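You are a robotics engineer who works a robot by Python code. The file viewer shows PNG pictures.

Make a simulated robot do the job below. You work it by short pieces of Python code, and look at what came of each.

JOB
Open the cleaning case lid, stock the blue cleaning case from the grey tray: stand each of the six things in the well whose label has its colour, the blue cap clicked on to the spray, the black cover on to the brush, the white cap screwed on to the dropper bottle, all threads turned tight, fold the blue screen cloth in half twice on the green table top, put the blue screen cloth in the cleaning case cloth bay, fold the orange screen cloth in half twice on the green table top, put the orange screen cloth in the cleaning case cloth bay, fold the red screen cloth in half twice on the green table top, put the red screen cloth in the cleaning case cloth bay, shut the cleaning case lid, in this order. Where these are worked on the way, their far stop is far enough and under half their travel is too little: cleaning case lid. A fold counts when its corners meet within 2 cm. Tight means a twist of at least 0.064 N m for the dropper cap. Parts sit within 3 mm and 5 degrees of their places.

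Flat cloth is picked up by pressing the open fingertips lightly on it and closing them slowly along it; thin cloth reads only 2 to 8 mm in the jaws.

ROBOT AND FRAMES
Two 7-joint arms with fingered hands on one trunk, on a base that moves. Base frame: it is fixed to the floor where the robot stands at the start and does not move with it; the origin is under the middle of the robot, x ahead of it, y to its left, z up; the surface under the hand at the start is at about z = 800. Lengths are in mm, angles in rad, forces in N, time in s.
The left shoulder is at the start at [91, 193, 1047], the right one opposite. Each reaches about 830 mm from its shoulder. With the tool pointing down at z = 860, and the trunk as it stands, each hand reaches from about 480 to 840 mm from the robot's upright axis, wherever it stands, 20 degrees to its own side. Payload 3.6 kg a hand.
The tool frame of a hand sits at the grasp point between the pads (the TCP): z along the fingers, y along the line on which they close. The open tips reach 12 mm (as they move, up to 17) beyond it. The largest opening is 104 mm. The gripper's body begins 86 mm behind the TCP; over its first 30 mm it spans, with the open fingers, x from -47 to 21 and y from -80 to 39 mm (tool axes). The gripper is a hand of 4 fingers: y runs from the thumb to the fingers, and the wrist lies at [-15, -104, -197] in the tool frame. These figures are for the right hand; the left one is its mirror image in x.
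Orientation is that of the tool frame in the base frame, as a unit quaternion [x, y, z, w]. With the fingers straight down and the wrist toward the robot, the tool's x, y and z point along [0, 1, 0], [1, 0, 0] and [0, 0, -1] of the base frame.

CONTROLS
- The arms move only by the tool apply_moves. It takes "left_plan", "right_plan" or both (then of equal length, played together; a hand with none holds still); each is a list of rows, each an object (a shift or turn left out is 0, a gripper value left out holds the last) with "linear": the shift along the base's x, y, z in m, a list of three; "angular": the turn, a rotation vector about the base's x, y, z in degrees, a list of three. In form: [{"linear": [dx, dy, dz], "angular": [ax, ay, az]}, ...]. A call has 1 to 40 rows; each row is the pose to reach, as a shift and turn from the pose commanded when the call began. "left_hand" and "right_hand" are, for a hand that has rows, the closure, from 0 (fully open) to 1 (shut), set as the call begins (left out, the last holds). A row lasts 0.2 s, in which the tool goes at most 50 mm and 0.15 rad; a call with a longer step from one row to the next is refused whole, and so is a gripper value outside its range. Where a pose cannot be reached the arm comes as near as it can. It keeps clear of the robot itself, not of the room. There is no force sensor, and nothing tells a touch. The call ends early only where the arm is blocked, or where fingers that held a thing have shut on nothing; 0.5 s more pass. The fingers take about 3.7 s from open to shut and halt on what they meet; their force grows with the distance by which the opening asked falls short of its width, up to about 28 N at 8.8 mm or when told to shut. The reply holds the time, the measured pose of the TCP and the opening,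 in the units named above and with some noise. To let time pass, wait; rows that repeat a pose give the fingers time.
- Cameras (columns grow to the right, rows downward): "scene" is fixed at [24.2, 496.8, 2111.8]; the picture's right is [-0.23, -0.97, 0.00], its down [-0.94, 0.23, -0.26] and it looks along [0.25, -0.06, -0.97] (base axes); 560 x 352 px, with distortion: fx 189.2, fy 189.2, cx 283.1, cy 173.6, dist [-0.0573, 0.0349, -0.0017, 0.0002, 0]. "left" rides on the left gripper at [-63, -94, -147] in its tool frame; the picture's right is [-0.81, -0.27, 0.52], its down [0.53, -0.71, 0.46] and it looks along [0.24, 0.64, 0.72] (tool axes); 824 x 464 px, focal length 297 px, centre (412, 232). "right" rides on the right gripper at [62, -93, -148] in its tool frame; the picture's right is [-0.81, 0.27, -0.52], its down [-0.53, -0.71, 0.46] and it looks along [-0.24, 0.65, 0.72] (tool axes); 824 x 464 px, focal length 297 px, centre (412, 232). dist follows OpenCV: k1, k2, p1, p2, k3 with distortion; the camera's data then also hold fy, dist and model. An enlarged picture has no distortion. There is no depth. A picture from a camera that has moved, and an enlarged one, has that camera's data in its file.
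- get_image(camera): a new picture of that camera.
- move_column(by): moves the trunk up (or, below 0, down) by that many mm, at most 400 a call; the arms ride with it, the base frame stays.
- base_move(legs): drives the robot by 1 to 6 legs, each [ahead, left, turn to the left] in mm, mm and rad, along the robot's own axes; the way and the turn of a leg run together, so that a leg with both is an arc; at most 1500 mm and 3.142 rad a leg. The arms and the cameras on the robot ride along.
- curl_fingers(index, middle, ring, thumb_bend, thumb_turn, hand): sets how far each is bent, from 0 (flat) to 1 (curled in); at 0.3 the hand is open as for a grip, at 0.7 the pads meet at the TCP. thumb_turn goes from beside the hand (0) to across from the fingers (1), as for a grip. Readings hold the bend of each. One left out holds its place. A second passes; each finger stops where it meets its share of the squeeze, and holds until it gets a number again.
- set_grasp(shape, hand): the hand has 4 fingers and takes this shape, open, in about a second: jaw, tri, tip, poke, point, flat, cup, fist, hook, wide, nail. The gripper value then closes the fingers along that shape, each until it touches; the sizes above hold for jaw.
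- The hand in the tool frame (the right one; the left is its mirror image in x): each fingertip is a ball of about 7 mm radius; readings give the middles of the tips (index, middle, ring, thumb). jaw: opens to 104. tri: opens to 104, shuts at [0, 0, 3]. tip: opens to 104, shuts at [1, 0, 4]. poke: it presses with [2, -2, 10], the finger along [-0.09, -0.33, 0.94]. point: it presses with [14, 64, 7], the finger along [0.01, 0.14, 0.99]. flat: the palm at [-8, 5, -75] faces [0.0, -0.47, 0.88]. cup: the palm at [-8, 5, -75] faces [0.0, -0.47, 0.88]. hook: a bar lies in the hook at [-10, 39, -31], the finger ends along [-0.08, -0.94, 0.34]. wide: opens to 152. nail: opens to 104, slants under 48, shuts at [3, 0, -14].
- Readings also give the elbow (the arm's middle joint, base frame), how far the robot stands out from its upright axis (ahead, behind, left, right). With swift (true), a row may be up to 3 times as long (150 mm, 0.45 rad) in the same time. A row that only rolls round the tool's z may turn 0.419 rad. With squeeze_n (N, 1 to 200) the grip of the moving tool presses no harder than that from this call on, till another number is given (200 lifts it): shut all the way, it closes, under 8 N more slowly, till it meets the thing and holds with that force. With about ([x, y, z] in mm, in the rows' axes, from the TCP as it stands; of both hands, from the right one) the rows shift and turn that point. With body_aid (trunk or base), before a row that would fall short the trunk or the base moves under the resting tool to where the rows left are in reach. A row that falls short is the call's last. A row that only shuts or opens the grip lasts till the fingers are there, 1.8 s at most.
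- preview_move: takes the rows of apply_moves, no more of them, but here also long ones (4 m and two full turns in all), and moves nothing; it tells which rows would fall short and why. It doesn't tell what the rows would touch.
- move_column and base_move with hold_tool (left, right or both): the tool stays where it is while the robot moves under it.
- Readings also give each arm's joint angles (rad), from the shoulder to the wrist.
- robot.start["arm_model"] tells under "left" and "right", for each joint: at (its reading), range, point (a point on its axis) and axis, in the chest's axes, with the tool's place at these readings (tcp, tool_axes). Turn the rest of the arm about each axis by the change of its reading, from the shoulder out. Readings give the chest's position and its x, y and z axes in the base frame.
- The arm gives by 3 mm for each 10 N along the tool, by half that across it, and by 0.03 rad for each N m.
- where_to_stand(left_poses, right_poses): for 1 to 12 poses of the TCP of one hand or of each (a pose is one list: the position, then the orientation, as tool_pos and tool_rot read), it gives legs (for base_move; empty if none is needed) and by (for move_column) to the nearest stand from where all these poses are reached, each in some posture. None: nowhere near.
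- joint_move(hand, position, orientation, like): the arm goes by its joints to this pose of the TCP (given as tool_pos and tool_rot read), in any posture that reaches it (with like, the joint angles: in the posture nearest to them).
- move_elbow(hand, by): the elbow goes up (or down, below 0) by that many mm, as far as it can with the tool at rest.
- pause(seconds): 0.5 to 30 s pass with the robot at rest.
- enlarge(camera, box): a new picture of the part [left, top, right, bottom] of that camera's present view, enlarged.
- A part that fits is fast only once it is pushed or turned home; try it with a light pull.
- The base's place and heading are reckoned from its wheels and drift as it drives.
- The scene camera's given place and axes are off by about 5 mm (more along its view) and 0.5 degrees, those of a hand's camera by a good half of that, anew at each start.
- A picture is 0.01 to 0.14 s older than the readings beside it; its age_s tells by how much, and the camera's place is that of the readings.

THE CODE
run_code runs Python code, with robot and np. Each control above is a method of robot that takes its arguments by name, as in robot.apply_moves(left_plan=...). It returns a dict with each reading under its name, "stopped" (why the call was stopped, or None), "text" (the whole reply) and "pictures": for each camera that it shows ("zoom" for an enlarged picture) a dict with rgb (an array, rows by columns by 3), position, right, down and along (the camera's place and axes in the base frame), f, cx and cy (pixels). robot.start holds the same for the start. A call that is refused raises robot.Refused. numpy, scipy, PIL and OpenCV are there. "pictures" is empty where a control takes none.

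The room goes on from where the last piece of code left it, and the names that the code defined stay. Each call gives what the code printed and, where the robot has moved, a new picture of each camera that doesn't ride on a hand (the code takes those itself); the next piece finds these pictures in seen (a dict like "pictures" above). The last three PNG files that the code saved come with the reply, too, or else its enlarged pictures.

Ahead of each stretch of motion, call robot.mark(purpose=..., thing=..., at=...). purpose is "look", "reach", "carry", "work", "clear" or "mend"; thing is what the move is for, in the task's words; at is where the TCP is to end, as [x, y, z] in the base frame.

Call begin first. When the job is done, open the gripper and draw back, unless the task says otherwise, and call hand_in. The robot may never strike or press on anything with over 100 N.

Request:
begin()

```text
The code runs in /workdir/runs/start0.
time_s: 0.0
left_tool_pos: [335.7, 498.1, 1234.6]
left_tool_rot: [0.706, 0.708, 0.001, 0.001]
left_opening: 103.7
left_shape: jaw
left_bend: [0.3, 0.3, 0.3, 0.3, 0.97]
left_fingertips: [[-6.6, 58.1, 2.5], [11.0, 59.2, 4.4], [28.6, 60.2, 0.0], [-0.6, -59.6, 2.4]]
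left_joint angles: [1.037, 2.138, 0.264, 1.257, 2.1, -1.726, -0.127]
left_elbow: [46.0, 452.0, 1217.0]
right_tool_pos: [420.0, 11.6, 1228.6]
right_tool_rot: [0.707, 0.707, 0.0, 0.0]
right_opening: 103.7
right_shape: jaw
right_bend: [0.3, 0.3, 0.3, 0.3, 0.97]
right_fingertips: [[6.3, 58.1, 2.3], [-10.7, 58.4, 4.4], [-28.5, 58.3, -0.2], [0.0, -59.0, 2.6]]
right_joint angles: [2.939, 0.251, -1.162, 1.497, -1.496, 2.009, -1.857]
right_elbow: [309.0, -244.0, 1265.0]
trunk travel left (down, up): [-275.0, 261.0]
robot x, y, heading: [1.1, -3.1, 0.0]
stands out: [500.0, 290.0, 570.0, 320.0]
chest position: [74.8, 0.0, 1058.2]
chest axes: [[0.8141, 0.0, -0.5808], [0.0, 1.0, 0.0], [0.5808, 0.0, 0.8141]]
at 0 s; pictures: scene
```

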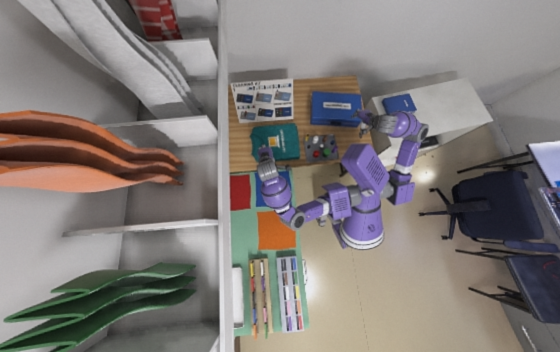

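```python
from PIL import Image
import json
print(robot.start.keys())
print(json.dumps(robot.start['arm_model']))
def save(p,name):
    Image.fromarray(p['rgb']).save(name)
r=robot.enlarge(camera='scene',box=[220,60,400,180]); z0=r['pictures']['zoom']; save(z0,'z0.png')
print({k:v for k,v in z0.items() if k!='rgb'}, z0['rgb'].shape)
r=robot.get_image(camera='left'); L0=r['pictures']['left']; save(L0,'L0.png')
print({k:v for k,v in L0.items() if k!='rgb'})
r=robot.get_image(camera='right'); R0=r['pictures']['right']; save(R0,'R0.png')
print({k:v for k,v in R0.items() if k!='rgb'})
print(r['text'])
```

```text
dict_keys(['stopped', 'text', 'time_s', 'left_tool_pos', 'left_tool_rot', 'left_opening', 'left_shape', 'left_bend', 'left_fingertips', 'left_joint angles', 'left_elbow', 'right_tool_pos', 'right_tool_rot', 'right_opening', 'right_shape', 'right_bend', 'right_fingertips', 'right_joint angles', 'right_elbow', 'trunk travel left (down, up)', 'robot x, y, heading', 'stands out', 'chest position', 'chest axes', 'pictures', 'arm_model'])
{"left": {"at": [1.0369, 2.13873, 0.26389, 1.25611, 2.1005, -1.727, -0.12793], "range": [[-1.15192, 2.96706], [-0.40143, 2.56563], [-2.56563, 2.56563], [0.03491, 2.51327], [-2.86234, 2.86234], [-2.00713, 2.00713], [-3.00197, 3.00197]], "point": [[20.0, 124.6, 0.0], [20.0, 192.6, 0.0], [-23.3, 271.5, 25.6], [-115.7, 451.5, 112.9], [-118.0, 487.9, 202.4], [-89.8, 512.9, 394.6], [-37.3, 513.0, 378.2]], "axis": [[0.0, -1.0, 0.0], [0.5089, 0.0, 0.8608], [0.463, -0.843, -0.2738], [0.8333, 0.5193, -0.1897], [-0.1439, -0.1275, -0.9813], [0.0396, -0.9916, 0.123], [-0.9544, -0.0011, 0.2987]], "slides": [false, false, false, false, false, false, false], "tcp": [110.0, 498.1, 295.1], "tool_axes": [[-0.0016, 1.0, -0.0013], [0.8129, 0.0021, 0.5825], [0.5825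, -0.0002, -0.8129]]}, "right": {"at": [2.93931, 0.25168, -1.16187, 1.49784, -1.4954, 2.00957, -1.8579], "range": [[-1.15192, 2.96706], [-0.40143, 2.56563], [-2.56563, 2.56563], [0.03491, 2.51327], [-2.86234, 2.86234], [-2.00713, 2.00713], [-3.00197, 3.00197]], "point": [[20.0, -124.6, 0.0], [20.0, -192.6, 0.0], [38.2, -215.9, 88.8], [70.7, -244.4, 304.9], [46.8, -173.5, 366.1], [-17.5, -3.5, 439.0], [34.9, -3.5, 422.5]], "axis": [[0.0, -1.0, 0.0], [0.9796, 0.0, -0.2009], [0.1946, -0.249, 0.9488], [-0.9187, -0.3851, 0.0874], [-0.3285, 0.8682, 0.372], [-0.2876, 0.2832, -0.9149], [0.954, 0.0002, -0.2999]], "slides": [false, false, false, false, false, false, false], "tcp": [182.1, 11.6, 339.2], "tool_axes": [[-0.0002, 1.0, 0.0001], [0.8136, 0.0001, 0.5814], [0.5814, 0.0002, -0.8136]]}}
{'position': array([  24.2,  496.8, 2111.8]), 'right': array([-0.2346, -0.9721,  0.    ]), 'down': array([-0.9383,  0.2264, -0.2613]), 'along': array([ 0.254 , -0.0613, -0.9653]), 'f': 541.0, 'cx': 201.1, 'cy': 330.8, 'age_s': 0.083} (350, 560, 3)
{'position': array([ 242. ,  434.5, 1381.8]), 'right': array([-0.2724, -0.8114, -0.5171]), 'down': array([-0.7143,  0.5306, -0.4563]), 'along': array([ 0.6446,  0.2451, -0.7242]), 'f': 297.0, 'cx': 412.0, 'cy': 232.0, 'age_s': 0.028}
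{'position': array([ 327.5,   73.2, 1375.8]), 'right': array([ 0.2757, -0.8101,  0.5176]), 'down': array([-0.713 , -0.5335, -0.455 ]), 'along': array([ 0.6447, -0.2436, -0.7246]), 'f': 297.0, 'cx': 412.0, 'cy': 232.0, 'age_s': 0.015}
taken
at 0 s; pictures: z0.png, L0.png, R0.png
```

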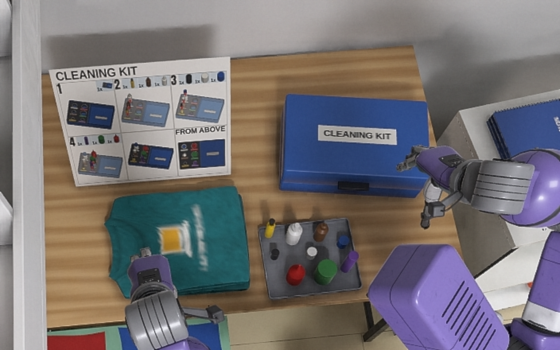

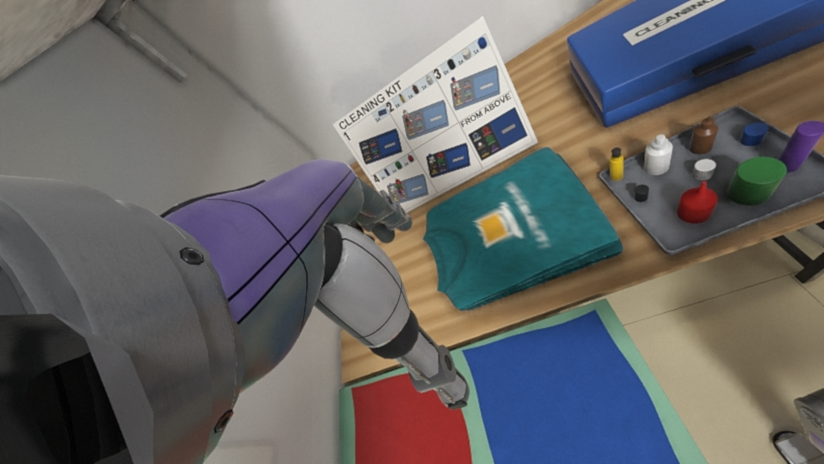

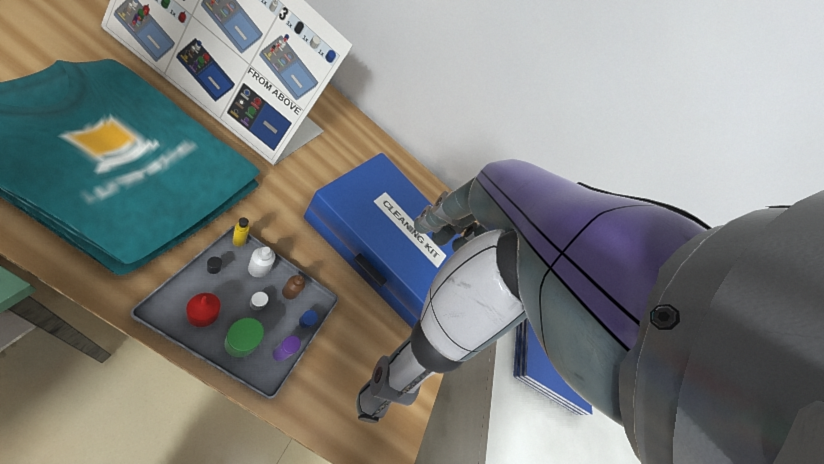

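```python
def zoom(cam,box,name=None):
    r=robot.enlarge(camera=cam,box=box); z=r['pictures']['zoom']
    if name: save(z,name)
    return z
zc=zoom('left',[330,10,550,220],'zc.png')
ztl=zoom('left',[584,90,824,260],'ztl.png')
ztr=zoom('right',[120,205,350,405],'ztr.png')
print(zc['rgb'].shape,ztl['rgb'].shape,ztr['rgb'].shape)
```

```text
(464, 824, 3) (464, 824, 3) (464, 824, 3)
at 0 s; pictures: zc.png, ztl.png, ztr.png
```

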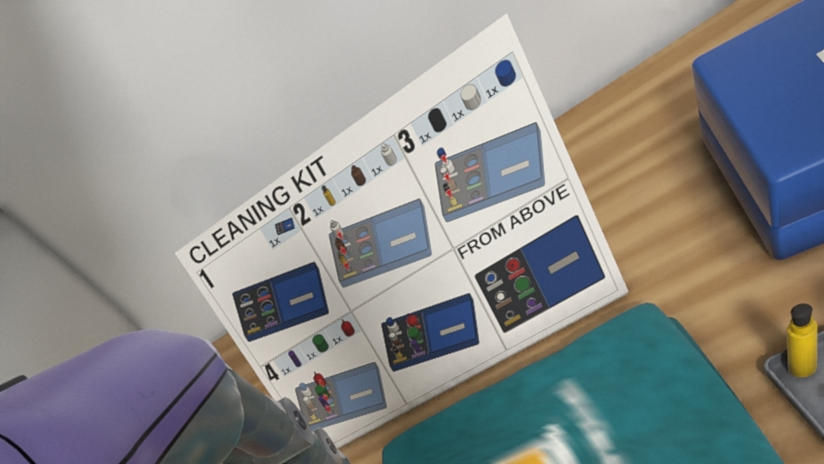

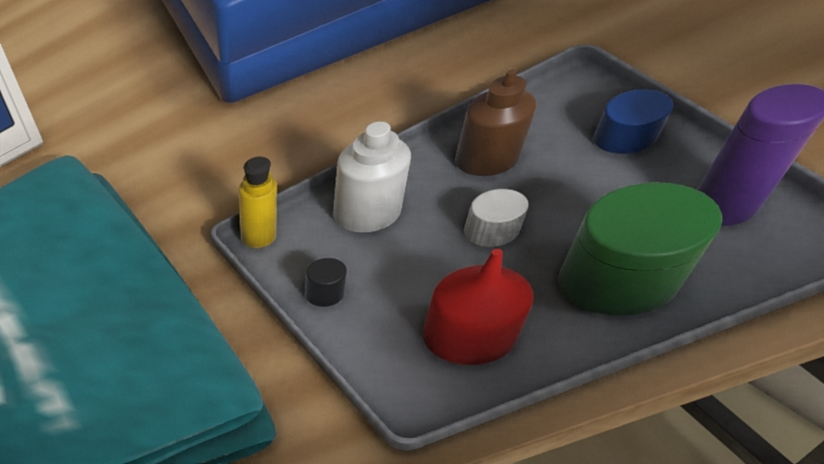

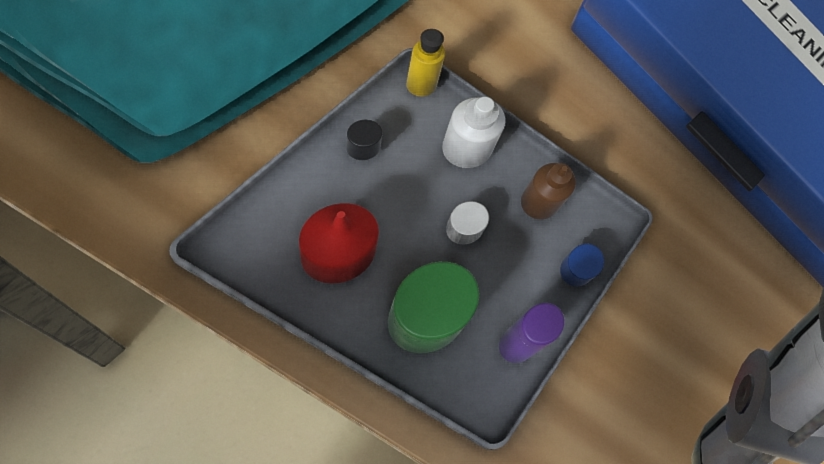

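```python
zc2=zoom('right',[110,0,350,170],'zc2.png')
zs=zoom('scene',[225,160,335,260],'zs.png')
zs2=zoom('scene',[295,80,375,170],'zs2.png')
```

```text
at 0 s; pictures: zc2.png, zs.png, zs2.png
```

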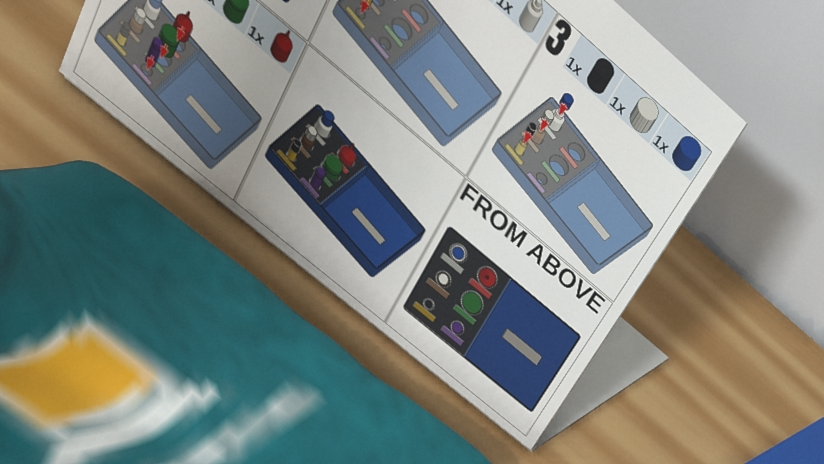

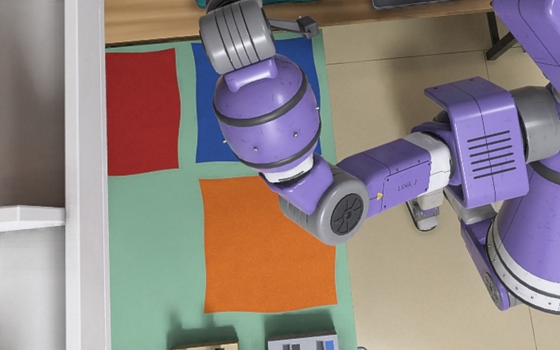

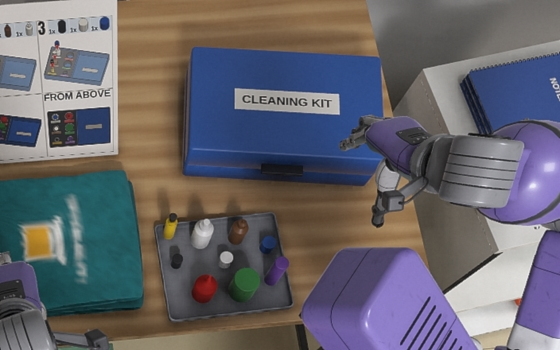

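```python
import cv2
from scipy.spatial.transform import Rotation as Rot
np.set_printoptions(precision=1,suppress=True,linewidth=160)
def ray(p,u,v):
    d=np.array(p['along'])+np.array(p['right'])*(u-p['cx'])/p['f']+np.array(p['down'])*(v-p['cy'])/p['f']
    return np.array(p['position'],float),d/np.linalg.norm(d)
def tri(*obs):
    A=np.zeros((3,3));b=np.zeros(3);rs=[]
    for p,u,v in obs:
        o,d=ray(p,u,v);M=np.eye(3)-np.outer(d,d);A+=M;b+=M@o;rs.append((o,d))
    x=np.linalg.solve(A,b)
    e=[np.linalg.norm(np.cross(x-o,d)) for o,d in rs]
    return x,np.array(e)
def onz(p,u,v,z):
    o,d=ray(p,u,v);return o+d*(z-o[2])/d[2]
def proj(p,X):
    X=np.array(X,float)-p['position'];w=X@p['along']
    return np.stack([p['cx']+p['f']*(X@p['right'])/w,p['cy']+p['f']*(X@p['down'])/w],-1)
pts={'yellow':((257,164),(432,38)),'white':((377,128),(484,104)),'brown':((511,73),(564,167)),'bluecap':((641,104),(587,259)),'purple':((785,103),(544,323)),'green':((651,219),(437,298)),'red':((497,251),(341,213)),'whitecap':((499,205),(470,215)),'black':((326,269),(364,133)),
'trayFR':((587,46),(652,215)),'trayNL':((402,447),(172,252))}
for k,(a,b) in pts.items():
    print(k,*tri((ztl,*a),(ztr,*b)))
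print('case front left bottom',tri((L0,607,127),(R0,304,214)))
print('case back left top',tri((L0,568,38),(R0,383,153)))
print('case front left top',tri((L0,602,93),(R0,317,194)))
zl=zoom('left',[560,0,824,150],'zl.png')
zr=zoom('right',[290,140,470,330],'zr.png')
zs3=zoom('scene',[305,85,370,135],'zs3.png')
```

```text
yellow [586.3 191.  876. ] [2.2 2.2]
white [560.6 134.4 878.8] [2.5 2.5]
brown [551.5  63.2 870.3] [2.1 2.1]
bluecap [516.9  10.  821.7] [2.8 2.8]
purple [450.8  21.1 876.8] [4.3 4.3]
green [440.3  86.2 855.7] [3.1 3.1]
red [452.3 159.  886.5] [2.5 2.5]
whitecap [505.3 100.6 822.1] [2.1 2.1]
black [521.8 192.8 826.4] [2.9 2.9]
trayFR [581.9 -23.5 801.5] [2. 2.]
trayNL [410.  233.6 805.1] [2.3 2.3]
case front left bottom (array([708.6, 127.1, 798.5]), array([1.8, 1.8]))
case back left top (array([936.7,  56.1, 881.7]), array([0.5, 0.5]))
case front left top (array([717.2, 123.9, 880.4]), array([3.2, 3.2]))
at 0 s; pictures: zl.png, zr.png, zs3.png
```

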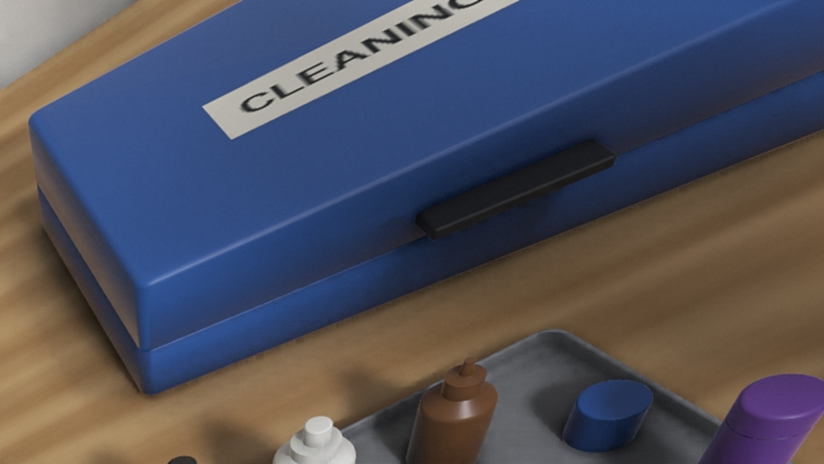

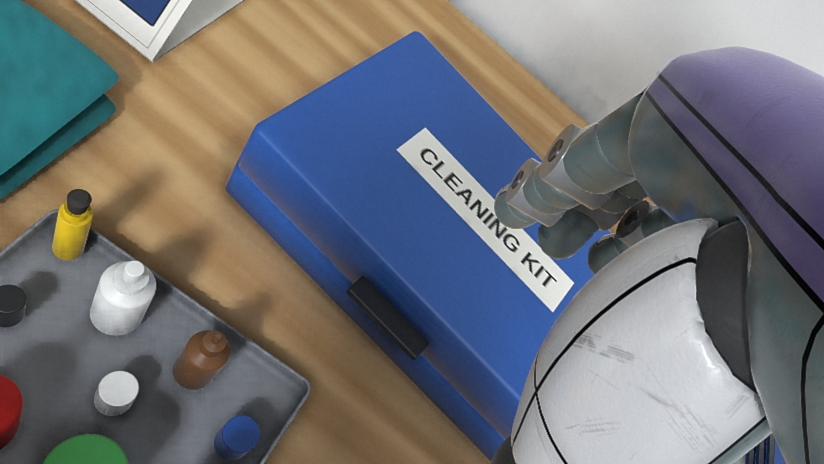

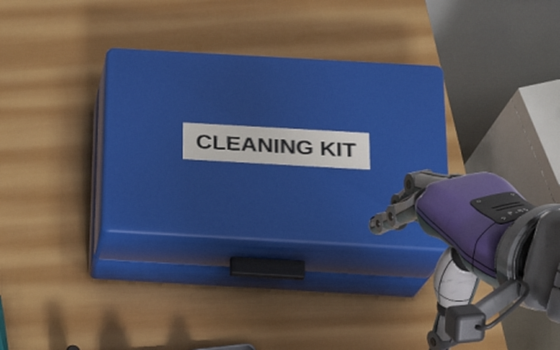

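```python
for k,(a,b) in {'tabBL':((416,214),(360,277)),'tabFL':((431,229),(348,291)),'tabFR':((615,153),(414,357)),'tabBR':((595,139),(428,343)),
 'labelFL':((230,139),(397,150)),'labelBL':((202,106),(425,128)),'topBL':((32,118),(416,32)),'topFL':((144,284),(258,125)),'botFL':((147,393),(228,191)),'seamFL':((145,350),(238,167))}.items():
    print(k,*tri((zl,*a),(zr,*b)))
for k,a in {'BL':(108,50),'BR':(442,66),'FL':(102,231),'FR':(448,249),'labFL':(182,158),'labBL':(183,122),'labBR':(370,133),'labFR':(370,170)}.items():
    print(k,onz(zs3,*a,883))
for k,a in {'tabL':(230,274),'tabR':(305,279)}.items(): print(k,onz(zs3,*a,850))
for k,a in {'botL':(91,279),'botR':(414,297)}.items(): print(k,onz(zs3,*a,798))
# table
for k,a in {'FarR':(414,46),'FarL':(42,70),'NearL':(48,335),'nearmid':(365,301)}.items(): print(k,onz(z0,*a,798))
for k,a in {'greenFR':(322,27),'greenR2':(356,345),'orangeA':(200,178),'orangeB':(205,313),'orangeC':(337,305),'blueA':(191,42),'blueB':(196,162),'redA':(175,48),'redB':(179,168)}.items(): print(k,onz(zs,*a,798))
print('green corner',tri((L0,606,299),(zs,322,27)), tri((L0,463,350),(zs,191,42)))
```

```text
tabBL [665.7 -10.3 853.5] [3.5 3.5]
tabFL [650.   -6.8 851.9] [4.6 4.6]
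tabFR [625.4 -81.2 854.6] [3.8 3.8]
tabBR [644.9 -89.3 850.9] [2.8 2.8]
labelFL [779.4  17.7 885.9] [1.8 1.8]
labelBL [822.5   4.6 886.3] [1.7 1.7]
topBL [930.7  59.  884.8] [0.3 0.3]
topFL [711.3 125.4 890.4] [0. 0.]
botFL [714.8 123.1 785.7] [3.5 3.5]
seamFL [712.  124.6 830.2] [3.3 3.3]
BL [928.5  43.5 883. ]
BR [ 821.1 -312.4  883. ]
FL [710.7 112.4 883. ]
FR [ 603.2 -240.8  883. ]
labFL [776.5   3.1 883. ]
labBL [819.7 -11.1 883. ]
labBR [ 758.2 -206.4  883. ]
labFR [ 714.2 -191.3  883. ]
tabL [645.5 -19.1 850. ]
tabR [620.6 -96.7 850. ]
botL [702.1 114.7 798. ]
botR [ 594.7 -233.7  798. ]
FarR [1064.8 -396.9  798. ]
FarL [1237.8  677.5  798. ]
NearL [449.5 789.6 798. ]
nearmid [348.3 -12.  798. ]
greenFR [396.9 339.5 798. ]
greenR2 [-216.   430.3  798. ]
orangeA [150.9 651.3 798. ]
orangeB [-95.8 691.9 798. ]
orangeC [-140.4  447.1  798. ]
blueA [429.5 614.  798. ]
blueB [183.5 652.8 798. ]
redA [424.5 649.  798. ]
redB [179.9 688.  798. ]
green corner (array([464.7, 312.7, 546.5]), array([4.7, 4.7])) (array([419.1, 611.4, 826.4]), array([1.6, 1.6]))
at 0 s; pictures: none, as the robot has not moved
```

```python
za=zoom('left',[440,270,740,464],'za.png')
zb=zoom('right',[0,240,140,380],'zb.png')
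zs4=zoom('scene',[215,60,520,352],'zs4.png')
print(tri((L0,606,299),(R0,32,291)))
```

```text
(array([392.6, 348.9, 786.9]), array([5.4, 5.4]))
at 0 s; pictures: za.png, zb.png, zs4.png
```

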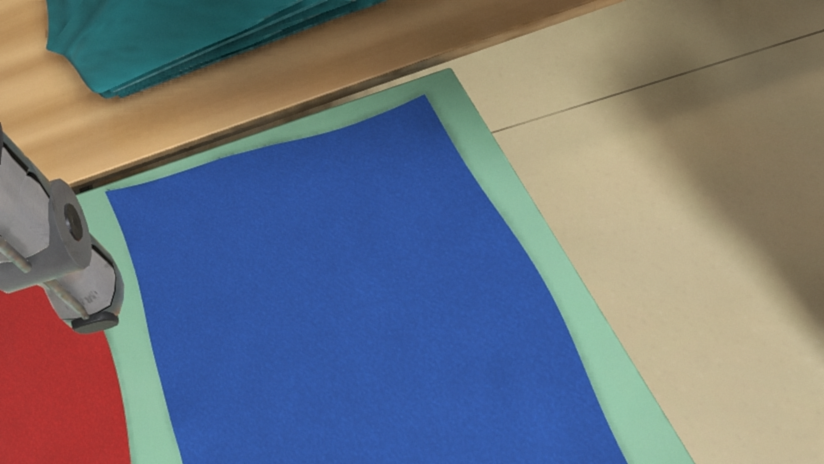

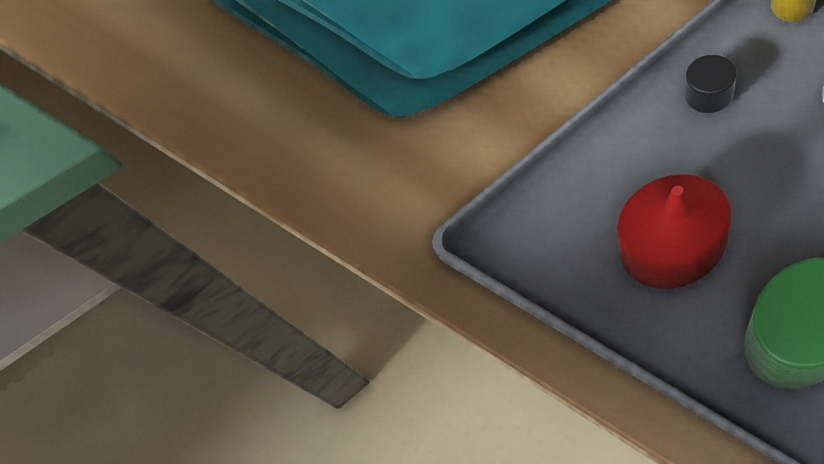

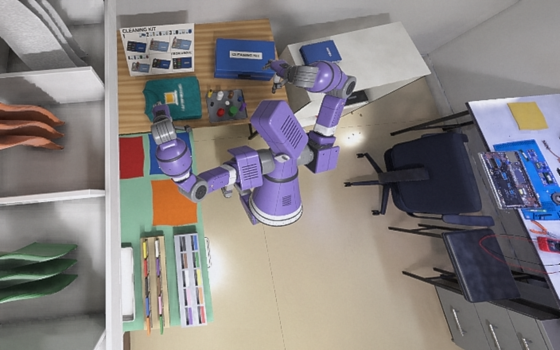

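```python
print('green corner',tri((za,451,68),(zb,104,151)))
zb1=zoom('scene',[305,150,425,260],'zb1.png')
zb2=zoom('scene',[350,100,430,150],'zb2.png')
zb3=zoom('right',[330,150,600,440],'zb3.png')
print('leg foot',onz(L0,803,282,0),onz(L0,775,238,0), 'wheel',onz(L0,785,445,0), onz(L0,785,445,50))
print('green leg',onz(zb,355,395,0))
```

```text
green corner (array([394.1, 349.9, 795.1]), array([2.4, 2.4]))
leg foot [ 396.6 -249.8    0. ] [ 542.8 -310.2    0. ] wheel [ 71.6 114.9   0. ] [ 77.7 126.5  50. ]
green leg [380.9 414.2   0. ]
at 0 s; pictures: zb1.png, zb2.png, zb3.png
```

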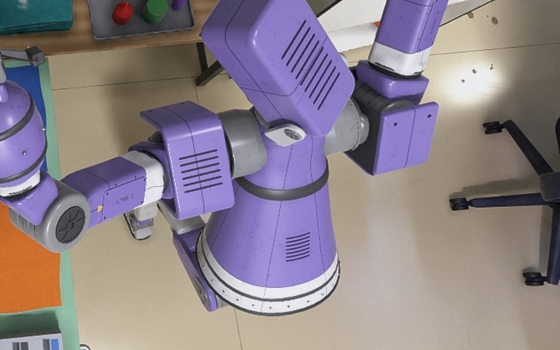

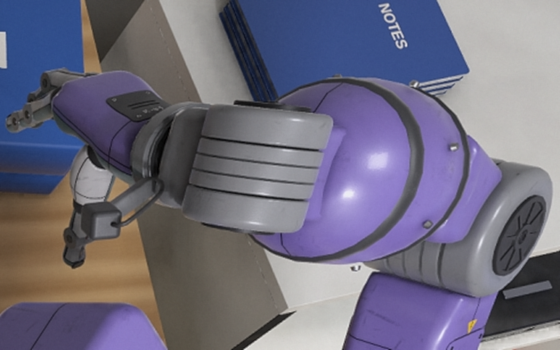

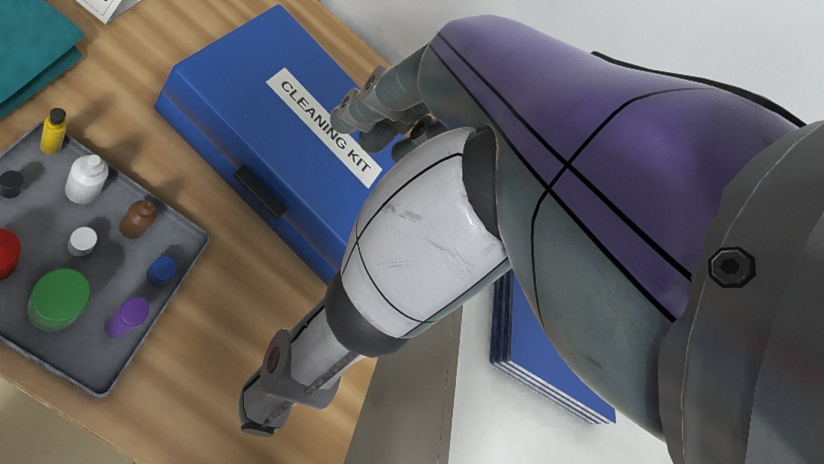

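```python
R0m=np.array([[0,1,0],[1,0,0],[0,0,-1.]]).T
def ori(phi,theta=0,psi=0):
    return Rot.from_euler('ZYX',[phi,-theta,psi],degrees=True).as_matrix()@R0m
def quat(M): return Rot.from_matrix(M).as_quat().tolist()
def mat(q): return Rot.from_quat(q).as_matrix()
S=robot.start
Tp=np.array(S['right_tool_pos']);TR=mat(S['right_tool_rot'])
print([proj(zb3,Tp+TR@np.array(t)) for t in S['right_fingertips']])
for uv in [(257,425),(262,405),(298,372),(362,315),(430,220),(470,190)]:
    o,d=ray(zb3,*uv);o=TR.T@(o-Tp);d=TR.T@d
    print(uv,[o+d*(x-o[0])/d[0] for x in (5,0,-5)])
U=np.array([np.cos(np.radians(-17)),np.sin(np.radians(-17)),0]);W=np.array([-U[1],U[0],0]);Z=np.array([0,0,1.])
H=np.array([655,-50,830.])+230*U
def tabpt(a,du=-240,dz=15):
    a=np.radians(a);return H+U*(du*np.cos(a)+dz*np.sin(a))+Z*(-du*np.sin(a)+dz*np.cos(a))
poses=[]
for a,th in [(0,55),(30,50),(60,45),(90,40),(105,40)]:
    M=ori(-5,th);p=tabpt(a)-M@np.array([0,-60,2]);poses.append(list(p)+quat(M));print(p)
print(robot.where_to_stand(right_poses=poses)['text'])
for k,a in {'c1':(288,45),'c2':(400,21),'c3':(431,73),'c4':(310,118)}.items(): print(k,onz(zs4,*a,720),onz(zs4,*a,600))
```

```text
[array([346.6, 109.8]), array([373.1, 131.1]), array([408.2, 146.9]), array([267. , 383.7])]
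(257, 425) [array([  5. , -72.2, -12.2]), array([ -0. , -70.4,  -0.3]), array([ -5. , -68.6,  11.7])]
(262, 405) [array([  5. , -67.3, -11.1]), array([  0. , -65. ,   0.9]), array([ -5. , -62.8,  13. ])]
(298, 372) [array([  5. , -60. , -26.8]), array([  0. , -57.1, -16.2]), array([ -5. , -54.3,  -5.6])]
(362, 315) [array([  5. , -49.3, -51.3]), array([  0. , -45.4, -42.9]), array([ -5. , -41.6, -34.4])]
(430, 220) [array([  5. , -30.2, -71. ]), array([  0. , -24.7, -64.3]), array([ -5. , -19.1, -57.6])]
(470, 190) [array([  5. , -27.1, -83.2]), array([  0. , -21.3, -77.5]), array([ -5. , -15.5, -71.9])]
[678.1 -49.9 895.3]
[ 720.3  -61.9 1010.2]
[ 813.5  -89.5 1089.2]
[ 933.8 -125.5 1110.1]
[ 992.7 -143.5 1098. ]
legs: [[225.0, 0.0, 0.0]]
by: 100.0
c1 [ 874.1 -507.3  720. ] [ 947.3 -593.9  600. ]
c2 [  874.6 -1406.1   720. ] [  947.9 -1570.2   600. ]
c3 [  421.3 -1404.6   720. ] [  455.5 -1568.5   600. ]
c4 [ 307.  -448.2  720. ] [ 331.4 -529.6  600. ]
at 0 s; pictures: scene
```

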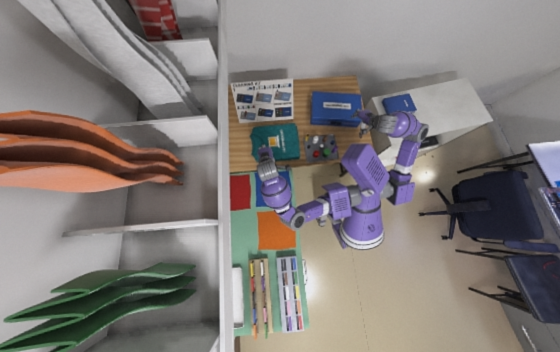

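```python
from scipy.optimize import least_squares
AM=S['arm_model']
def fk(hand,q,full=False):
    m=AM[hand];R=np.eye(3);t=np.zeros(3);P=[]
    for i in range(7):
        p=np.array(m['point'][i]);a=np.array(m['axis'][i]);a=a/np.linalg.norm(a)
        P.append(R@p+t)
        Ri=Rot.from_rotvec(a*(q[i]-m['at'][i])).as_matrix()
        t=R@(p-Ri@p)+t;R=R@Ri
    tcp=R@np.array(m['tcp'])+t;M=R@np.array(m['tool_axes']).T
    return (tcp,M,P) if full else (tcp,M)
def chest_of(r): return np.array(r['chest position'],float),np.array(r['chest axes'],float).T
def ik(hand,p,M,chest,q0,wm=0.0,wq=0.3):
    cp,cR=chest;pl=cR.T@(np.array(p)-cp);Ml=cR.T@M
    rg=np.array(AM[hand]['range']);q0=np.clip(np.array(q0,float),rg[:,0]+1e-3,rg[:,1]-1e-3);mid=rg.mean(1);hw=(rg[:,1]-rg[:,0])/2
    def f(q):
        t,R=fk(hand,q)
        return np.r_[t-pl,200*Rot.from_matrix(R@Ml.T).as_rotvec(),wq*(q-q0),wm*((q-mid)/hw)**3]
    s=least_squares(f,q0,bounds=(rg[:,0],rg[:,1]),max_nfev=60)
    e=s.fun;marg=np.minimum(s.x-rg[:,0],rg[:,1]-s.x)
    return s.x,np.linalg.norm(e[:3]),np.degrees(np.linalg.norm(e[3:6])/200),marg
C0=chest_of(S)
for h in ('left','right'):
    t,M=fk(h,S[h+'_joint angles']);print(C0[0]+C0[1]@t)
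np.set_printoptions(precision=2)
poses=[]
for a,th in [(0,45),(30,45),(60,45),(90,45),(105,45)]:
    M=ori(0,th);p=tabpt(a)-M@np.array([0,-8,3]);poses.append(list(p)+quat(M))
print(robot.where_to_stand(right_poses=poses)['text'])
wells={'spray':(180,45),'drop':(115,45),'brush':(50,45),'red':(180,115),'green':(115,115),'purple':(50,115)}
FL=np.array([711,122,0.])
wp={k:FL+U*a-W*b+Z*880 for k,(a,b) in wells.items()};print(wp)
for bx in (60,100,140):
  ch=(C0[0]+[bx,0,0],C0[1])
  print('base',bx)
  for h,sg in (('right',1),('left',-1)):
    for nm,p in [('green',(440,86,850)),('purple',(450,21,860)),('red',(452,159,850)),('yellow',(586,191,850)),('wspray',wp['spray']+[0,0,40]),('wred',wp['red']+[0,0,40])]:
      s=''
      for phi in (0,30,60,90):
        q,e,ea,mg=ik(h,p,ori(sg*phi),ch,S[h+'_joint angles'],wm=1.0,wq=0.1)
        s+=' | %d: e%.0f m%.2f j%d'%(phi,e,mg.min(),mg.argmin()+1)
      print(h,nm,s)
```

```text
[ 336.1  498.1 1234.4]
[ 420.3   11.9 1228.6]
legs: [[150.0, 0.0, 0.0]]
by: 0.0
{'spray': array([869.98,  26.34, 880.  ]), 'drop': array([807.82,  45.34, 880.  ]), 'brush': array([745.66,  64.35, 880.  ]), 'red': array([849.51, -40.6 , 880.  ]), 'green': array([787.35, -21.6 , 880.  ]), 'purple': array([725.19,  -2.59, 880.  ])}
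base 60
right green  | 0: e0 m0.30 j4 | 30: e0 m0.20 j4 | 60: e0 m0.25 j4 | 90: e2 m0.00 j7
right purple  | 0: e0 m0.13 j4 | 30: e0 m0.07 j4 | 60: e0 m0.16 j4 | 90: e10 m0.00 j7
right red  | 0: e0 m0.25 j2 | 30: e0 m0.45 j2 | 60: e0 m0.47 j4 | 90: e1 m0.00 j7
right yellow  | 0: e0 m0.23 j2 | 30: e0 m0.39 j2 | 60: e0 m0.28 j7 | 90: e21 m0.00 j7
right wspray  | 0: e24 m0.16 j4 | 30: e30 m0.00 j7 | 60: e51 m0.00 j7 | 90: e63 m0.00 j3
right wred  | 0: e5 m0.16 j4 | 30: e19 m0.00 j7 | 60: e45 m0.00 j7 | 90: e50 m0.00 j5
left green  | 0: e17 m0.00 j4 | 30: e15 m0.00 j4 | 60: e0 m0.03 j4 | 90: e0 m0.23 j4
left purple  | 0: e11 m0.00 j2 | 30: e0 m0.00 j4 | 60: e0 m0.10 j4 | 90: e0 m0.20 j2
left red  | 0: e21 m0.00 j4 | 30: e10 m0.00 j4 | 60: e0 m0.10 j4 | 90: e0 m0.31 j4
left yellow  | 0: e0 m0.34 j4 | 30: e0 m0.45 j4 | 60: e0 m0.47 j2 | 90: e0 m0.37 j2
left wspray  | 0: e91 m0.00 j2 | 30: e86 m0.00 j2 | 60: e94 m0.00 j2 | 90: e110 m0.00 j2
left wred  | 0: e112 m0.00 j2 | 30: e105 m0.00 j2 | 60: e109 m0.00 j2 | 90: e123 m0.00 j2
base 100
right green  | 0: e0 m0.22 j4 | 30: e0 m0.10 j4 | 60: e0 m0.13 j4 | 90: e0 m0.10 j7
right purple  | 0: e0 m0.04 j4 | 30: e6 m0.00 j4 | 60: e0 m0.02 j4 | 90: e4 m0.00 j7
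right red  | 0: e0 m0.19 j2 | 30: e0 m0.36 j4 | 60: e0 m0.36 j4 | 90: e0 m0.14 j7
right yellow  | 0: e0 m0.23 j2 | 30: e0 m0.40 j2 | 60: e0 m0.45 j7 | 90: e15 m0.00 j7
right wspray  | 0: e5 m0.16 j2 | 30: e13 m0.00 j7 | 60: e40 m0.00 j7 | 90: e60 m0.00 j7
right wred  | 0: e0 m0.55 j2 | 30: e6 m0.00 j7 | 60: e37 m0.00 j7 | 90: e32 m0.00 j5
left green  | 0: e33 m0.00 j4 | 30: e33 m0.00 j4 | 60: e14 m0.00 j4 | 90: e0 m0.08 j4
left purple  | 0: e24 m0.00 j4 | 30: e17 m0.00 j4 | 60: e5 m0.00 j4 | 90: e0 m0.15 j4
left red  | 0: e39 m0.00 j4 | 30: e28 m0.00 j4 | 60: e5 m0.00 j4 | 90: e0 m0.16 j4
left yellow  | 0: e0 m0.18 j4 | 30: e0 m0.29 j4 | 60: e0 m0.49 j4 | 90: e0 m0.47 j2
left wspray  | 0: e71 m0.00 j2 | 30: e65 m0.00 j2 | 60: e72 m0.00 j2 | 90: e89 m0.00 j2
left wred  | 0: e93 m0.00 j2 | 30: e84 m0.00 j2 | 60: e88 m0.00 j2 | 90: e102 m0.00 j2
base 140
right green  | 0: e0 m0.15 j4 | 30: e0 m0.02 j4 | 60: e0 m0.02 j4 | 90: e0 m0.15 j4
right purple  | 0: e6 m0.00 j4 | 30: e19 m0.00 j4 | 60: e13 m0.00 j4 | 90: e0 m0.06 j4
right red  | 0: e0 m0.12 j2 | 30: e0 m0.29 j4 | 60: e0 m0.26 j4 | 90: e0 m0.32 j7
right yellow  | 0: e0 m0.21 j2 | 30: e0 m0.39 j2 | 60: e0 m0.51 j2 | 90: e9 m0.00 j7
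right wspray  | 0: e0 m0.42 j2 | 30: e0 m0.01 j7 | 60: e31 m0.00 j7 | 90: e53 m0.00 j7
right wred  | 0: e0 m0.63 j1 | 30: e0 m0.08 j7 | 60: e30 m0.00 j7 | 90: e15 m0.00 j3
left green  | 0: e48 m0.00 j4 | 30: e50 m0.00 j4 | 60: e32 m0.00 j4 | 90: e8 m0.00 j4
left purple  | 0: e40 m0.00 j4 | 30: e32 m0.00 j4 | 60: e21 m0.00 j4 | 90: e0 m0.01 j4
left red  | 0: e56 m0.00 j4 | 30: e45 m0.00 j4 | 60: e22 m0.00 j4 | 90: e0 m0.02 j4
left yellow  | 0: e0 m0.03 j4 | 30: e0 m0.14 j4 | 60: e0 m0.33 j4 | 90: e0 m0.56 j4
left wspray  | 0: e54 m0.00 j2 | 30: e46 m0.00 j2 | 60: e52 m0.00 j2 | 90: e69 m0.00 j2
left wred  | 0: e77 m0.00 j2 | 30: e66 m0.00 j2 | 60: e69 m0.00 j2 | 90: e83 m0.00 j2
at 0 s; pictures: scene
```

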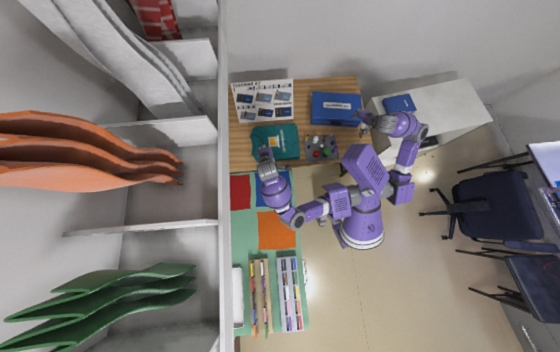

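```python
def rod(a,t):
    K=np.array([[0,-a[2],a[1]],[a[2],0,-a[0]],[-a[1],a[0],0]]);return np.eye(3)+np.sin(t)*K+(1-np.cos(t))*K@K
_M={}
for h in AM:
    m=AM[h];ax=np.array(m['axis']);ax/=np.linalg.norm(ax,axis=1)[:,None]
    u_,_,vt=np.linalg.svd(np.array(m['tool_axes']).T)
    _M[h]=(np.array(m['point']),ax,np.array(m['at']),np.array(m['tcp']),u_@vt,np.array(m['range']))
def fkj(h,q):
    pt,ax,at,tcp,TM,rg=_M[h];R=np.eye(3);t=np.zeros(3);P=[];A=[]
    for i in range(7):
        P.append(R@pt[i]+t);A.append(R@ax[i]);Ri=rod(ax[i],q[i]-at[i]);t=R@(pt[i]-Ri@pt[i])+t;R=R@Ri
    x=R@tcp+t;P=np.array(P);A=np.array(A)
    return x,R@TM,np.r_[np.cross(A,x-P).T,200*A.T],P
def logR(R):
    c=np.clip((np.trace(R)-1)/2,-1,1);t=np.arccos(c);v=np.array([R[2,1]-R[1,2],R[0,2]-R[2,0],R[1,0]-R[0,1]])/2
    return v if t<1e-6 else (v*t/np.sin(t) if t<3.1 else Rot.from_matrix(R).as_rotvec())
def ik(h,p,M,chest,q0,it=80,cen=0.15):
    cp,cR=chest;pl=cR.T@(np.array(p)-cp);Ml=cR.T@M;rg=_M[h][5];mid=rg.mean(1);hw=(rg[:,1]-rg[:,0])/2
    q=np.clip(np.array(q0,float),rg[:,0],rg[:,1])
    for k in range(it):
        x,R,J,P=fkj(h,q);e=np.r_[pl-x,200*logR(Ml@R.T)]
        w=np.ones(7)
        for _ in range(3):
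            Jw=J*w;Ji=Jw.T@np.linalg.inv(Jw@Jw.T+(100 if k<it-15 else 10)*np.eye(6));dq=Ji@e
            if k<it-8:
                g=-cen*((q-mid)/hw)**5*w;dq=dq+g-Ji@(Jw@g)
            bad=((q<=rg[:,0]+1e-6)&(dq<0))|((q>=rg[:,1]-1e-6)&(dq>0))
            if not bad.any():break
            w[bad]=0
        dq*=min(1,0.3/max(1e-9,abs(dq).max()));q=np.clip(q+dq,rg[:,0],rg[:,1])
    x,R,J,P=fkj(h,q);mg=np.minimum(q-rg[:,0],rg[:,1]-q)
    return q,np.linalg.norm(np.r_[pl-x,200*logR(Ml@R.T)]),mg,cp+P@cR.T
rng=np.random.default_rng(0)
def iks(h,p,M,chest,n=16):
    rg=_M[h][5];out=[]
    for i in range(n):
        q,e,mg,P=ik(h,p,M,chest,rng.uniform(rg[:,0],rg[:,1]))
        if e<1: out.append((mg.min(),q,P[3]))
    return sorted(out,key=lambda a:-a[0])
ch=(C0[0]+[120,0,0],C0[1])
for h,sg in (('right',1),('left',-1)):
    for p in [(740,40,900),(500,100,860)]:
        print(h,p)
        for m,q,el in iks(h,p,ori(sg*30),ch,24)[:12:2]: print('  ',round(m,2),q,el.round())
```

```text
right (740, 40, 900)
   0.75 [ 2.17  0.35 -1.38  1.5   1.16 -1.23  0.66] [ 514. -272. 1046.]
   0.72 [ 2.11  0.33 -1.29  1.5   1.1  -1.28  0.63] [ 515. -268. 1030.]
   0.57 [ 2.3   0.36 -1.57  1.5  -1.87  1.11 -2.43] [ 512. -275. 1080.]
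   0.56 [ 2.29  0.36 -1.55  1.5  -1.89  1.12 -2.44] [ 512. -275. 1076.]
right (500, 100, 860)
   0.24 [ 2.27  0.23 -1.59  2.27  0.98 -1.5   1.56] [ 521. -235. 1070.]
   0.24 [ 2.25  0.23 -1.58  2.27  0.98 -1.51  1.55] [ 521. -235. 1066.]
   0.24 [ 2.34  0.23 -1.65  2.27 -2.14  1.43 -1.54] [ 518. -234. 1091.]
left (740, 40, 900)
   0.79 [ 2.14  0.56 -1.34  1.61  1.21 -1.22  0.55] [ 490.  335. 1039.]
   0.7 [ 2.04  0.53 -1.19  1.61  1.14 -1.31  0.51] [ 492.  328. 1014.]
   0.64 [ 1.97  0.51 -1.09  1.61  1.08 -1.37  0.48] [492. 321. 998.]
   0.57 [ 1.9   0.47 -0.99  1.61  1.02 -1.43  0.44] [493. 313. 980.]
   0.44 [ 2.26  0.58 -1.51  1.61 -1.85  1.11 -2.56] [ 488.  338. 1067.]
   0.0 [-0.8   2.57  1.52  1.61 -1.79  1.04 -2.54] [ 486.  338. 1087.]
left (500, 100, 860)
at 0 s; pictures: none, as the robot has not moved
```

```python
def P7(p,M): return [float(v) for v in p]+quat(M)
rp=[P7(tabpt(0),ori(0,45)),P7(tabpt(105),ori(0,45))]
for p in [(440,86,840),(450,21,860),(452,159,850),(586,191,850),(505,100,812),(870,26,930),(850,-40,930),(870,26,860)]:
    rp.append(P7(p,ori(30)))
print(robot.where_to_stand(right_poses=rp)['text'])
lp=[P7((808,45,850),ori(-80,45)),P7((586,191,850),ori(-50)),P7((746,64,880),ori(-50)),P7((560,134,850),ori(-50))]
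print(robot.where_to_stand(right_poses=rp,left_poses=lp)['text'])
```

```text
legs: [[150.0, -75.0, 0.0], [0.0, 0.0, 0.524]]
by: 200.0
legs: None
by: None
at 0 s; pictures: scene
```

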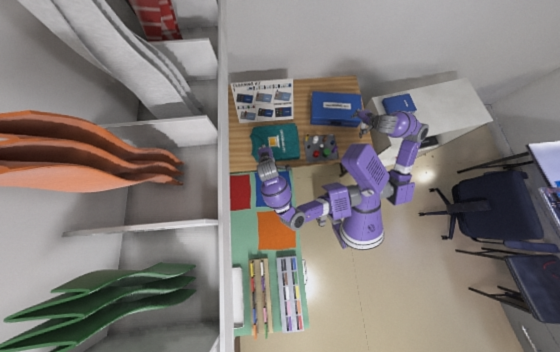

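```python
CUR={h:(np.array(S[h+'_tool_pos']),mat(S[h+'_tool_rot'])) for h in ('left','right')}
def row(h,p,M,ref=None):
    p0,M0=ref or CUR[h]
    return {'linear':((np.array(p,float)-p0)/1000).tolist(),'angular':np.degrees(Rot.from_matrix(M@M0.T).as_rotvec()).tolist()}
def prev(h,poses):
    try:
        r=robot.preview_move(**{h+'_plan':[row(h,p,M) for p,M in poses]});return r['text']
    except robot.Refused as e: return 'REF '+str(e)
sh=np.array([120,0,0])
for p,M in [((440,86,840),ori(30)),((440,86,840),ori(0)),((450,21,860),ori(30)),((452,159,850),ori(30)),((586,191,850),ori(30)),((505,100,812),ori(30)),((870,26,930),ori(30)),((870,26,930),ori(0)),(tabpt(105),ori(0,45))]:
    print(p,prev('right',[(np.array(p)-sh,M)]))
for p,M in [((808,45,850),ori(-80,45)),((586,191,850),ori(-50)),((746,64,880),ori(-50)),((560,134,850),ori(-50))]:
    print(p,prev('left',[(np.array(p)-sh,M)]))
```

```text
(440, 86, 840) right hand would fall short: row 1 (row 1: the arm would meet the robot's body; short by 350.0 mm and 0.436 rad; another posture of the arm reaches the last pose; with body_aid the robot looks for a place from which the rows are in reach)
right fingertips at the last pose, as now bent (base frame): [[367.0, 120.0, 837.0], [377.0, 106.0, 836.0], [385.0, 91.0, 840.0], [269.0, 56.0, 838.0]]
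(440, 86, 840) right hand would fall short: row 1 (row 1: the arm would meet the robot's body; short by 337.0 mm and 0.0 rad; another posture of the arm reaches the last pose; with body_aid the robot looks for a place from which the rows are in reach)
right fingertips at the last pose, as now bent (base frame): [[378.0, 92.0, 837.0], [379.0, 75.0, 836.0], [379.0, 58.0, 840.0], [261.0, 86.0, 838.0]]
(450, 21, 860) right hand would fall short: row 1 (row 1: the arm would meet the robot's body; short by 326.0 mm and 0.436 rad; the last pose is in reach with the trunk moved by 100.0 mm; with body_aid the robot looks for a place from which the rows are in reach)
right fingertips at the last pose, as now bent (base frame): [[377.0, 55.0, 857.0], [387.0, 41.0, 856.0], [395.0, 26.0, 860.0], [279.0, -9.0, 858.0]]
(452, 159, 850) right hand would fall short: row 1 (row 1: the arm would meet the robot's body; short by 345.0 mm and 0.436 rad; another posture of the arm reaches the last pose; with body_aid the robot looks for a place from which the rows are in reach)
right fingertips at the last pose, as now bent (base frame): [[379.0, 193.0, 847.0], [389.0, 179.0, 846.0], [397.0, 164.0, 850.0], [281.0, 129.0, 848.0]]
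(586, 191, 850) every row is in reach
right fingertips at the last pose, as now bent (base frame): [[513.0, 225.0, 847.0], [523.0, 211.0, 846.0], [531.0, 196.0, 850.0], [415.0, 161.0, 848.0]]
(505, 100, 812) right hand would fall short: row 1 (row 1: the arm would meet the robot's body; short by 355.0 mm and 0.436 rad; another posture of the arm reaches the last pose; with body_aid the robot looks for a place from which the rows are in reach)
right fingertips at the last pose, as now bent (base frame): [[432.0, 134.0, 809.0], [442.0, 120.0, 808.0], [450.0, 105.0, 812.0], [334.0, 70.0, 810.0]]
(870, 26, 930) right hand would fall short: row 1 (row 1: joint 7 at its end (1 is at the shoulder); short by 21.0 mm and 0.017 rad; another posture of the arm reaches the last pose; with body_aid the robot looks for a place from which the rows are in reach)
right fingertips at the last pose, as now bent (base frame): [[797.0, 60.0, 927.0], [807.0, 46.0, 926.0], [815.0, 31.0, 930.0], [699.0, -4.0, 928.0]]
(870, 26, 930) every row is in reach
right fingertips at the last pose, as now bent (base frame): [[808.0, 32.0, 927.0], [809.0, 15.0, 926.0], [809.0, -2.0, 930.0], [691.0, 26.0, 928.0]]
[ 948.21 -139.64 1057.94] every row is in reach
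right fingertips at the last pose, as now bent (base frame): [[871.0, -134.0, 1097.0], [873.0, -151.0, 1097.0], [870.0, -168.0, 1100.0], [788.0, -140.0, 1015.0]]
(808, 45, 850) left hand would fall short: row 1 (row 1: joint 1, 5 at its end (1 is at the shoulder); short by 50.0 mm and 0.122 rad; another posture of the arm reaches the last pose; with body_aid the robot looks for a place from which the rows are in reach)
left fingertips at the last pose, as now bent (base frame): [[690.0, 1.0, 889.0], [707.0, 3.0, 889.0], [723.0, 8.0, 892.0], [681.0, 85.0, 807.0]]
(586, 191, 850) every row is in reach
left fingertips at the last pose, as now bent (base frame): [[499.0, 143.0, 847.0], [512.0, 153.0, 846.0], [526.0, 163.0, 850.0], [428.0, 236.0, 848.0]]
(746, 64, 880) every row is in reach
left fingertips at the last pose, as now bent (base frame): [[659.0, 16.0, 877.0], [672.0, 26.0, 876.0], [686.0, 36.0, 880.0], [588.0, 109.0, 878.0]]
(560, 134, 850) every row is in reach
left fingertips at the last pose, as now bent (base frame): [[473.0, 86.0, 847.0], [486.0, 96.0, 846.0], [500.0, 106.0, 850.0], [402.0, 179.0, 848.0]]
at 0 s; pictures: scene
```

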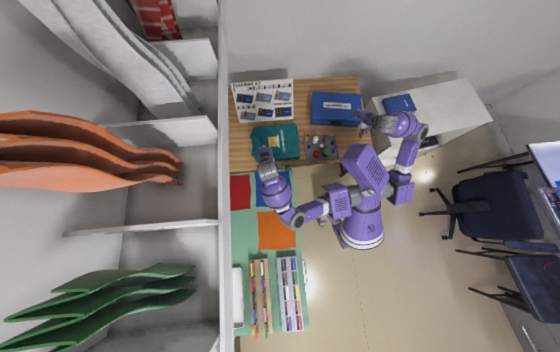

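```python
LAST=S
def upd(r,reset=True):
    global LAST
    LAST=r
    if reset:
        for h in ('left','right'): CUR[h]=(np.array(r[h+'_tool_pos'],float),mat(r[h+'_tool_rot']))
    return r
robot.mark(purpose='reach',thing='cleaning case lid',at=[640,-45,850])
r=upd(robot.move_column(by=150,hold_tool='both'));print(r['text'])
```

```text
time_s: 2.9
left_tool_pos: [335.5, 497.7, 1233.8]
left_tool_rot: [0.706, 0.708, 0.001, 0.001]
left_opening: 103.7
left_shape: jaw
left_bend: [0.3, 0.3, 0.3, 0.3, 0.97]
left_fingertips: [[-6.6, 58.1, 2.5], [11.0, 59.2, 4.4], [28.6, 60.2, 0.0], [-0.6, -59.6, 2.4]]
left_joint angles: [1.573, 1.871, -0.445, 1.738, 1.84, -1.567, 0.035]
left_elbow: [4.0, 494.0, 1251.0]
right_tool_pos: [420.5, 11.6, 1227.6]
right_tool_rot: [0.707, 0.707, 0.0, 0.0]
right_opening: 103.7
right_shape: jaw
right_bend: [0.3, 0.3, 0.3, 0.3, 0.97]
right_fingertips: [[6.3, 58.1, 2.3], [-10.7, 58.4, 4.4], [-28.5, 58.3, -0.2], [0.0, -59.0, 2.6]]
right_joint angles: [2.55, 0.382, -1.325, 1.927, -1.607, 1.798, -1.614]
right_elbow: [321.0, -283.0, 1349.0]
trunk travel left (down, up): [-425.0, 111.0]
robot x, y, heading: [1.1, -3.1, 0.0]
stands out: [500.0, 260.0, 580.0, 340.0]
chest position: [47.1, 0.0, 1201.3]
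chest axes: [[0.8983, 0.0, -0.4393], [0.0, 1.0, 0.0], [0.4393, 0.0, 0.8983]]
at 3 s; pictures: scene
```

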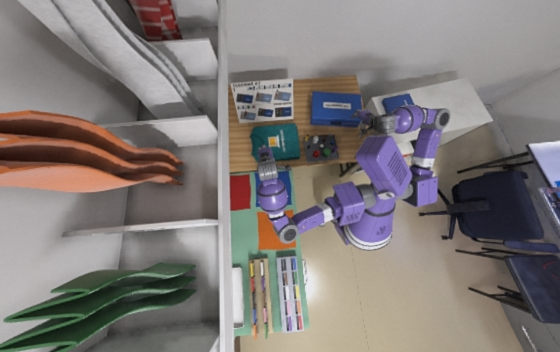

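```python
import re
def short(t):
    t=t.split('\n')[0]
    if 'every row' in t: return 'OK'
    m=re.search(r'\(row \d+: (.*?);',t);s=re.search(r'short by ([\d.]+)',t)
    return (m.group(1)[:28] if m else t[:60])+' '+(s.group(1) if s else '')+(' ALT' if 'another posture' in t else '')
tests={'right':[('green',(440,86,840),ori(30)),('green',(440,86,840),ori(60)),('purple',(450,21,860),ori(30)),('purple',(450,21,860),ori(70)),('red',(452,159,850),ori(45)),('yellow',(586,191,850),ori(30)),('wcap',(505,100,812),ori(45)),('bcap',(517,10,812),ori(45)),('wspray',(870,26,930),ori(10)),('wspray',(870,26,850),ori(10)),('wspray',(870,26,850),ori(30)),('lid',tabpt(105),ori(0,45))],
'left':[('hold',(808,45,850),ori(-80,45)),('hold',(808,45,850),ori(-50,40)),('yellow',(586,191,850),ori(-50)),('wbrush',(746,64,850),ori(-50)),('white',(560,134,850),ori(-50)),('red',(452,159,850),ori(-70)),('wspray',(870,26,850),ori(-30))]}
for sh in ([160,0,0],[200,0,0]):
    print(sh)
    for h in tests:
        for n,p,M in tests[h]: print('  ',h,n,short(prev(h,[(np.array(p)-sh,M)])))
```

```text
[160, 0, 0]
   right green OK
   right green OK
   right purple joint 4 at its end (1 is at  144.0 ALT
   right purple OK
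   right red OK
   right yellow OK
   right wcap OK
   right bcap OK
   right wspray OK
   right wspray OK
   right wspray joint 7 at its end (1 is at  11.0 ALT
   right lid joint 5 at its end (1 is at  47.0 ALT
   left hold the arm is stretched 27.0
   left hold OK
   left yellow OK
   left wbrush OK
   left white OK
   left red OK
   left wspray OK
[200, 0, 0]
   right green OK
   right green OK
   right purple joint 4 at its end (1 is at  192.0
   right purple joint 4 at its end (1 is at  203.0
   right red OK
   right yellow OK
   right wcap OK
   right bcap OK
   right wspray OK
   right wspray OK
   right wspray OK
   right lid joint 5 at its end (1 is at  56.0 ALT
   left hold OK
   left hold OK
   left yellow OK
   left wbrush OK
   left white OK
   left red joint 4 at its end (1 is at  213.0
   left wspray OK
at 3 s; pictures: scene
```

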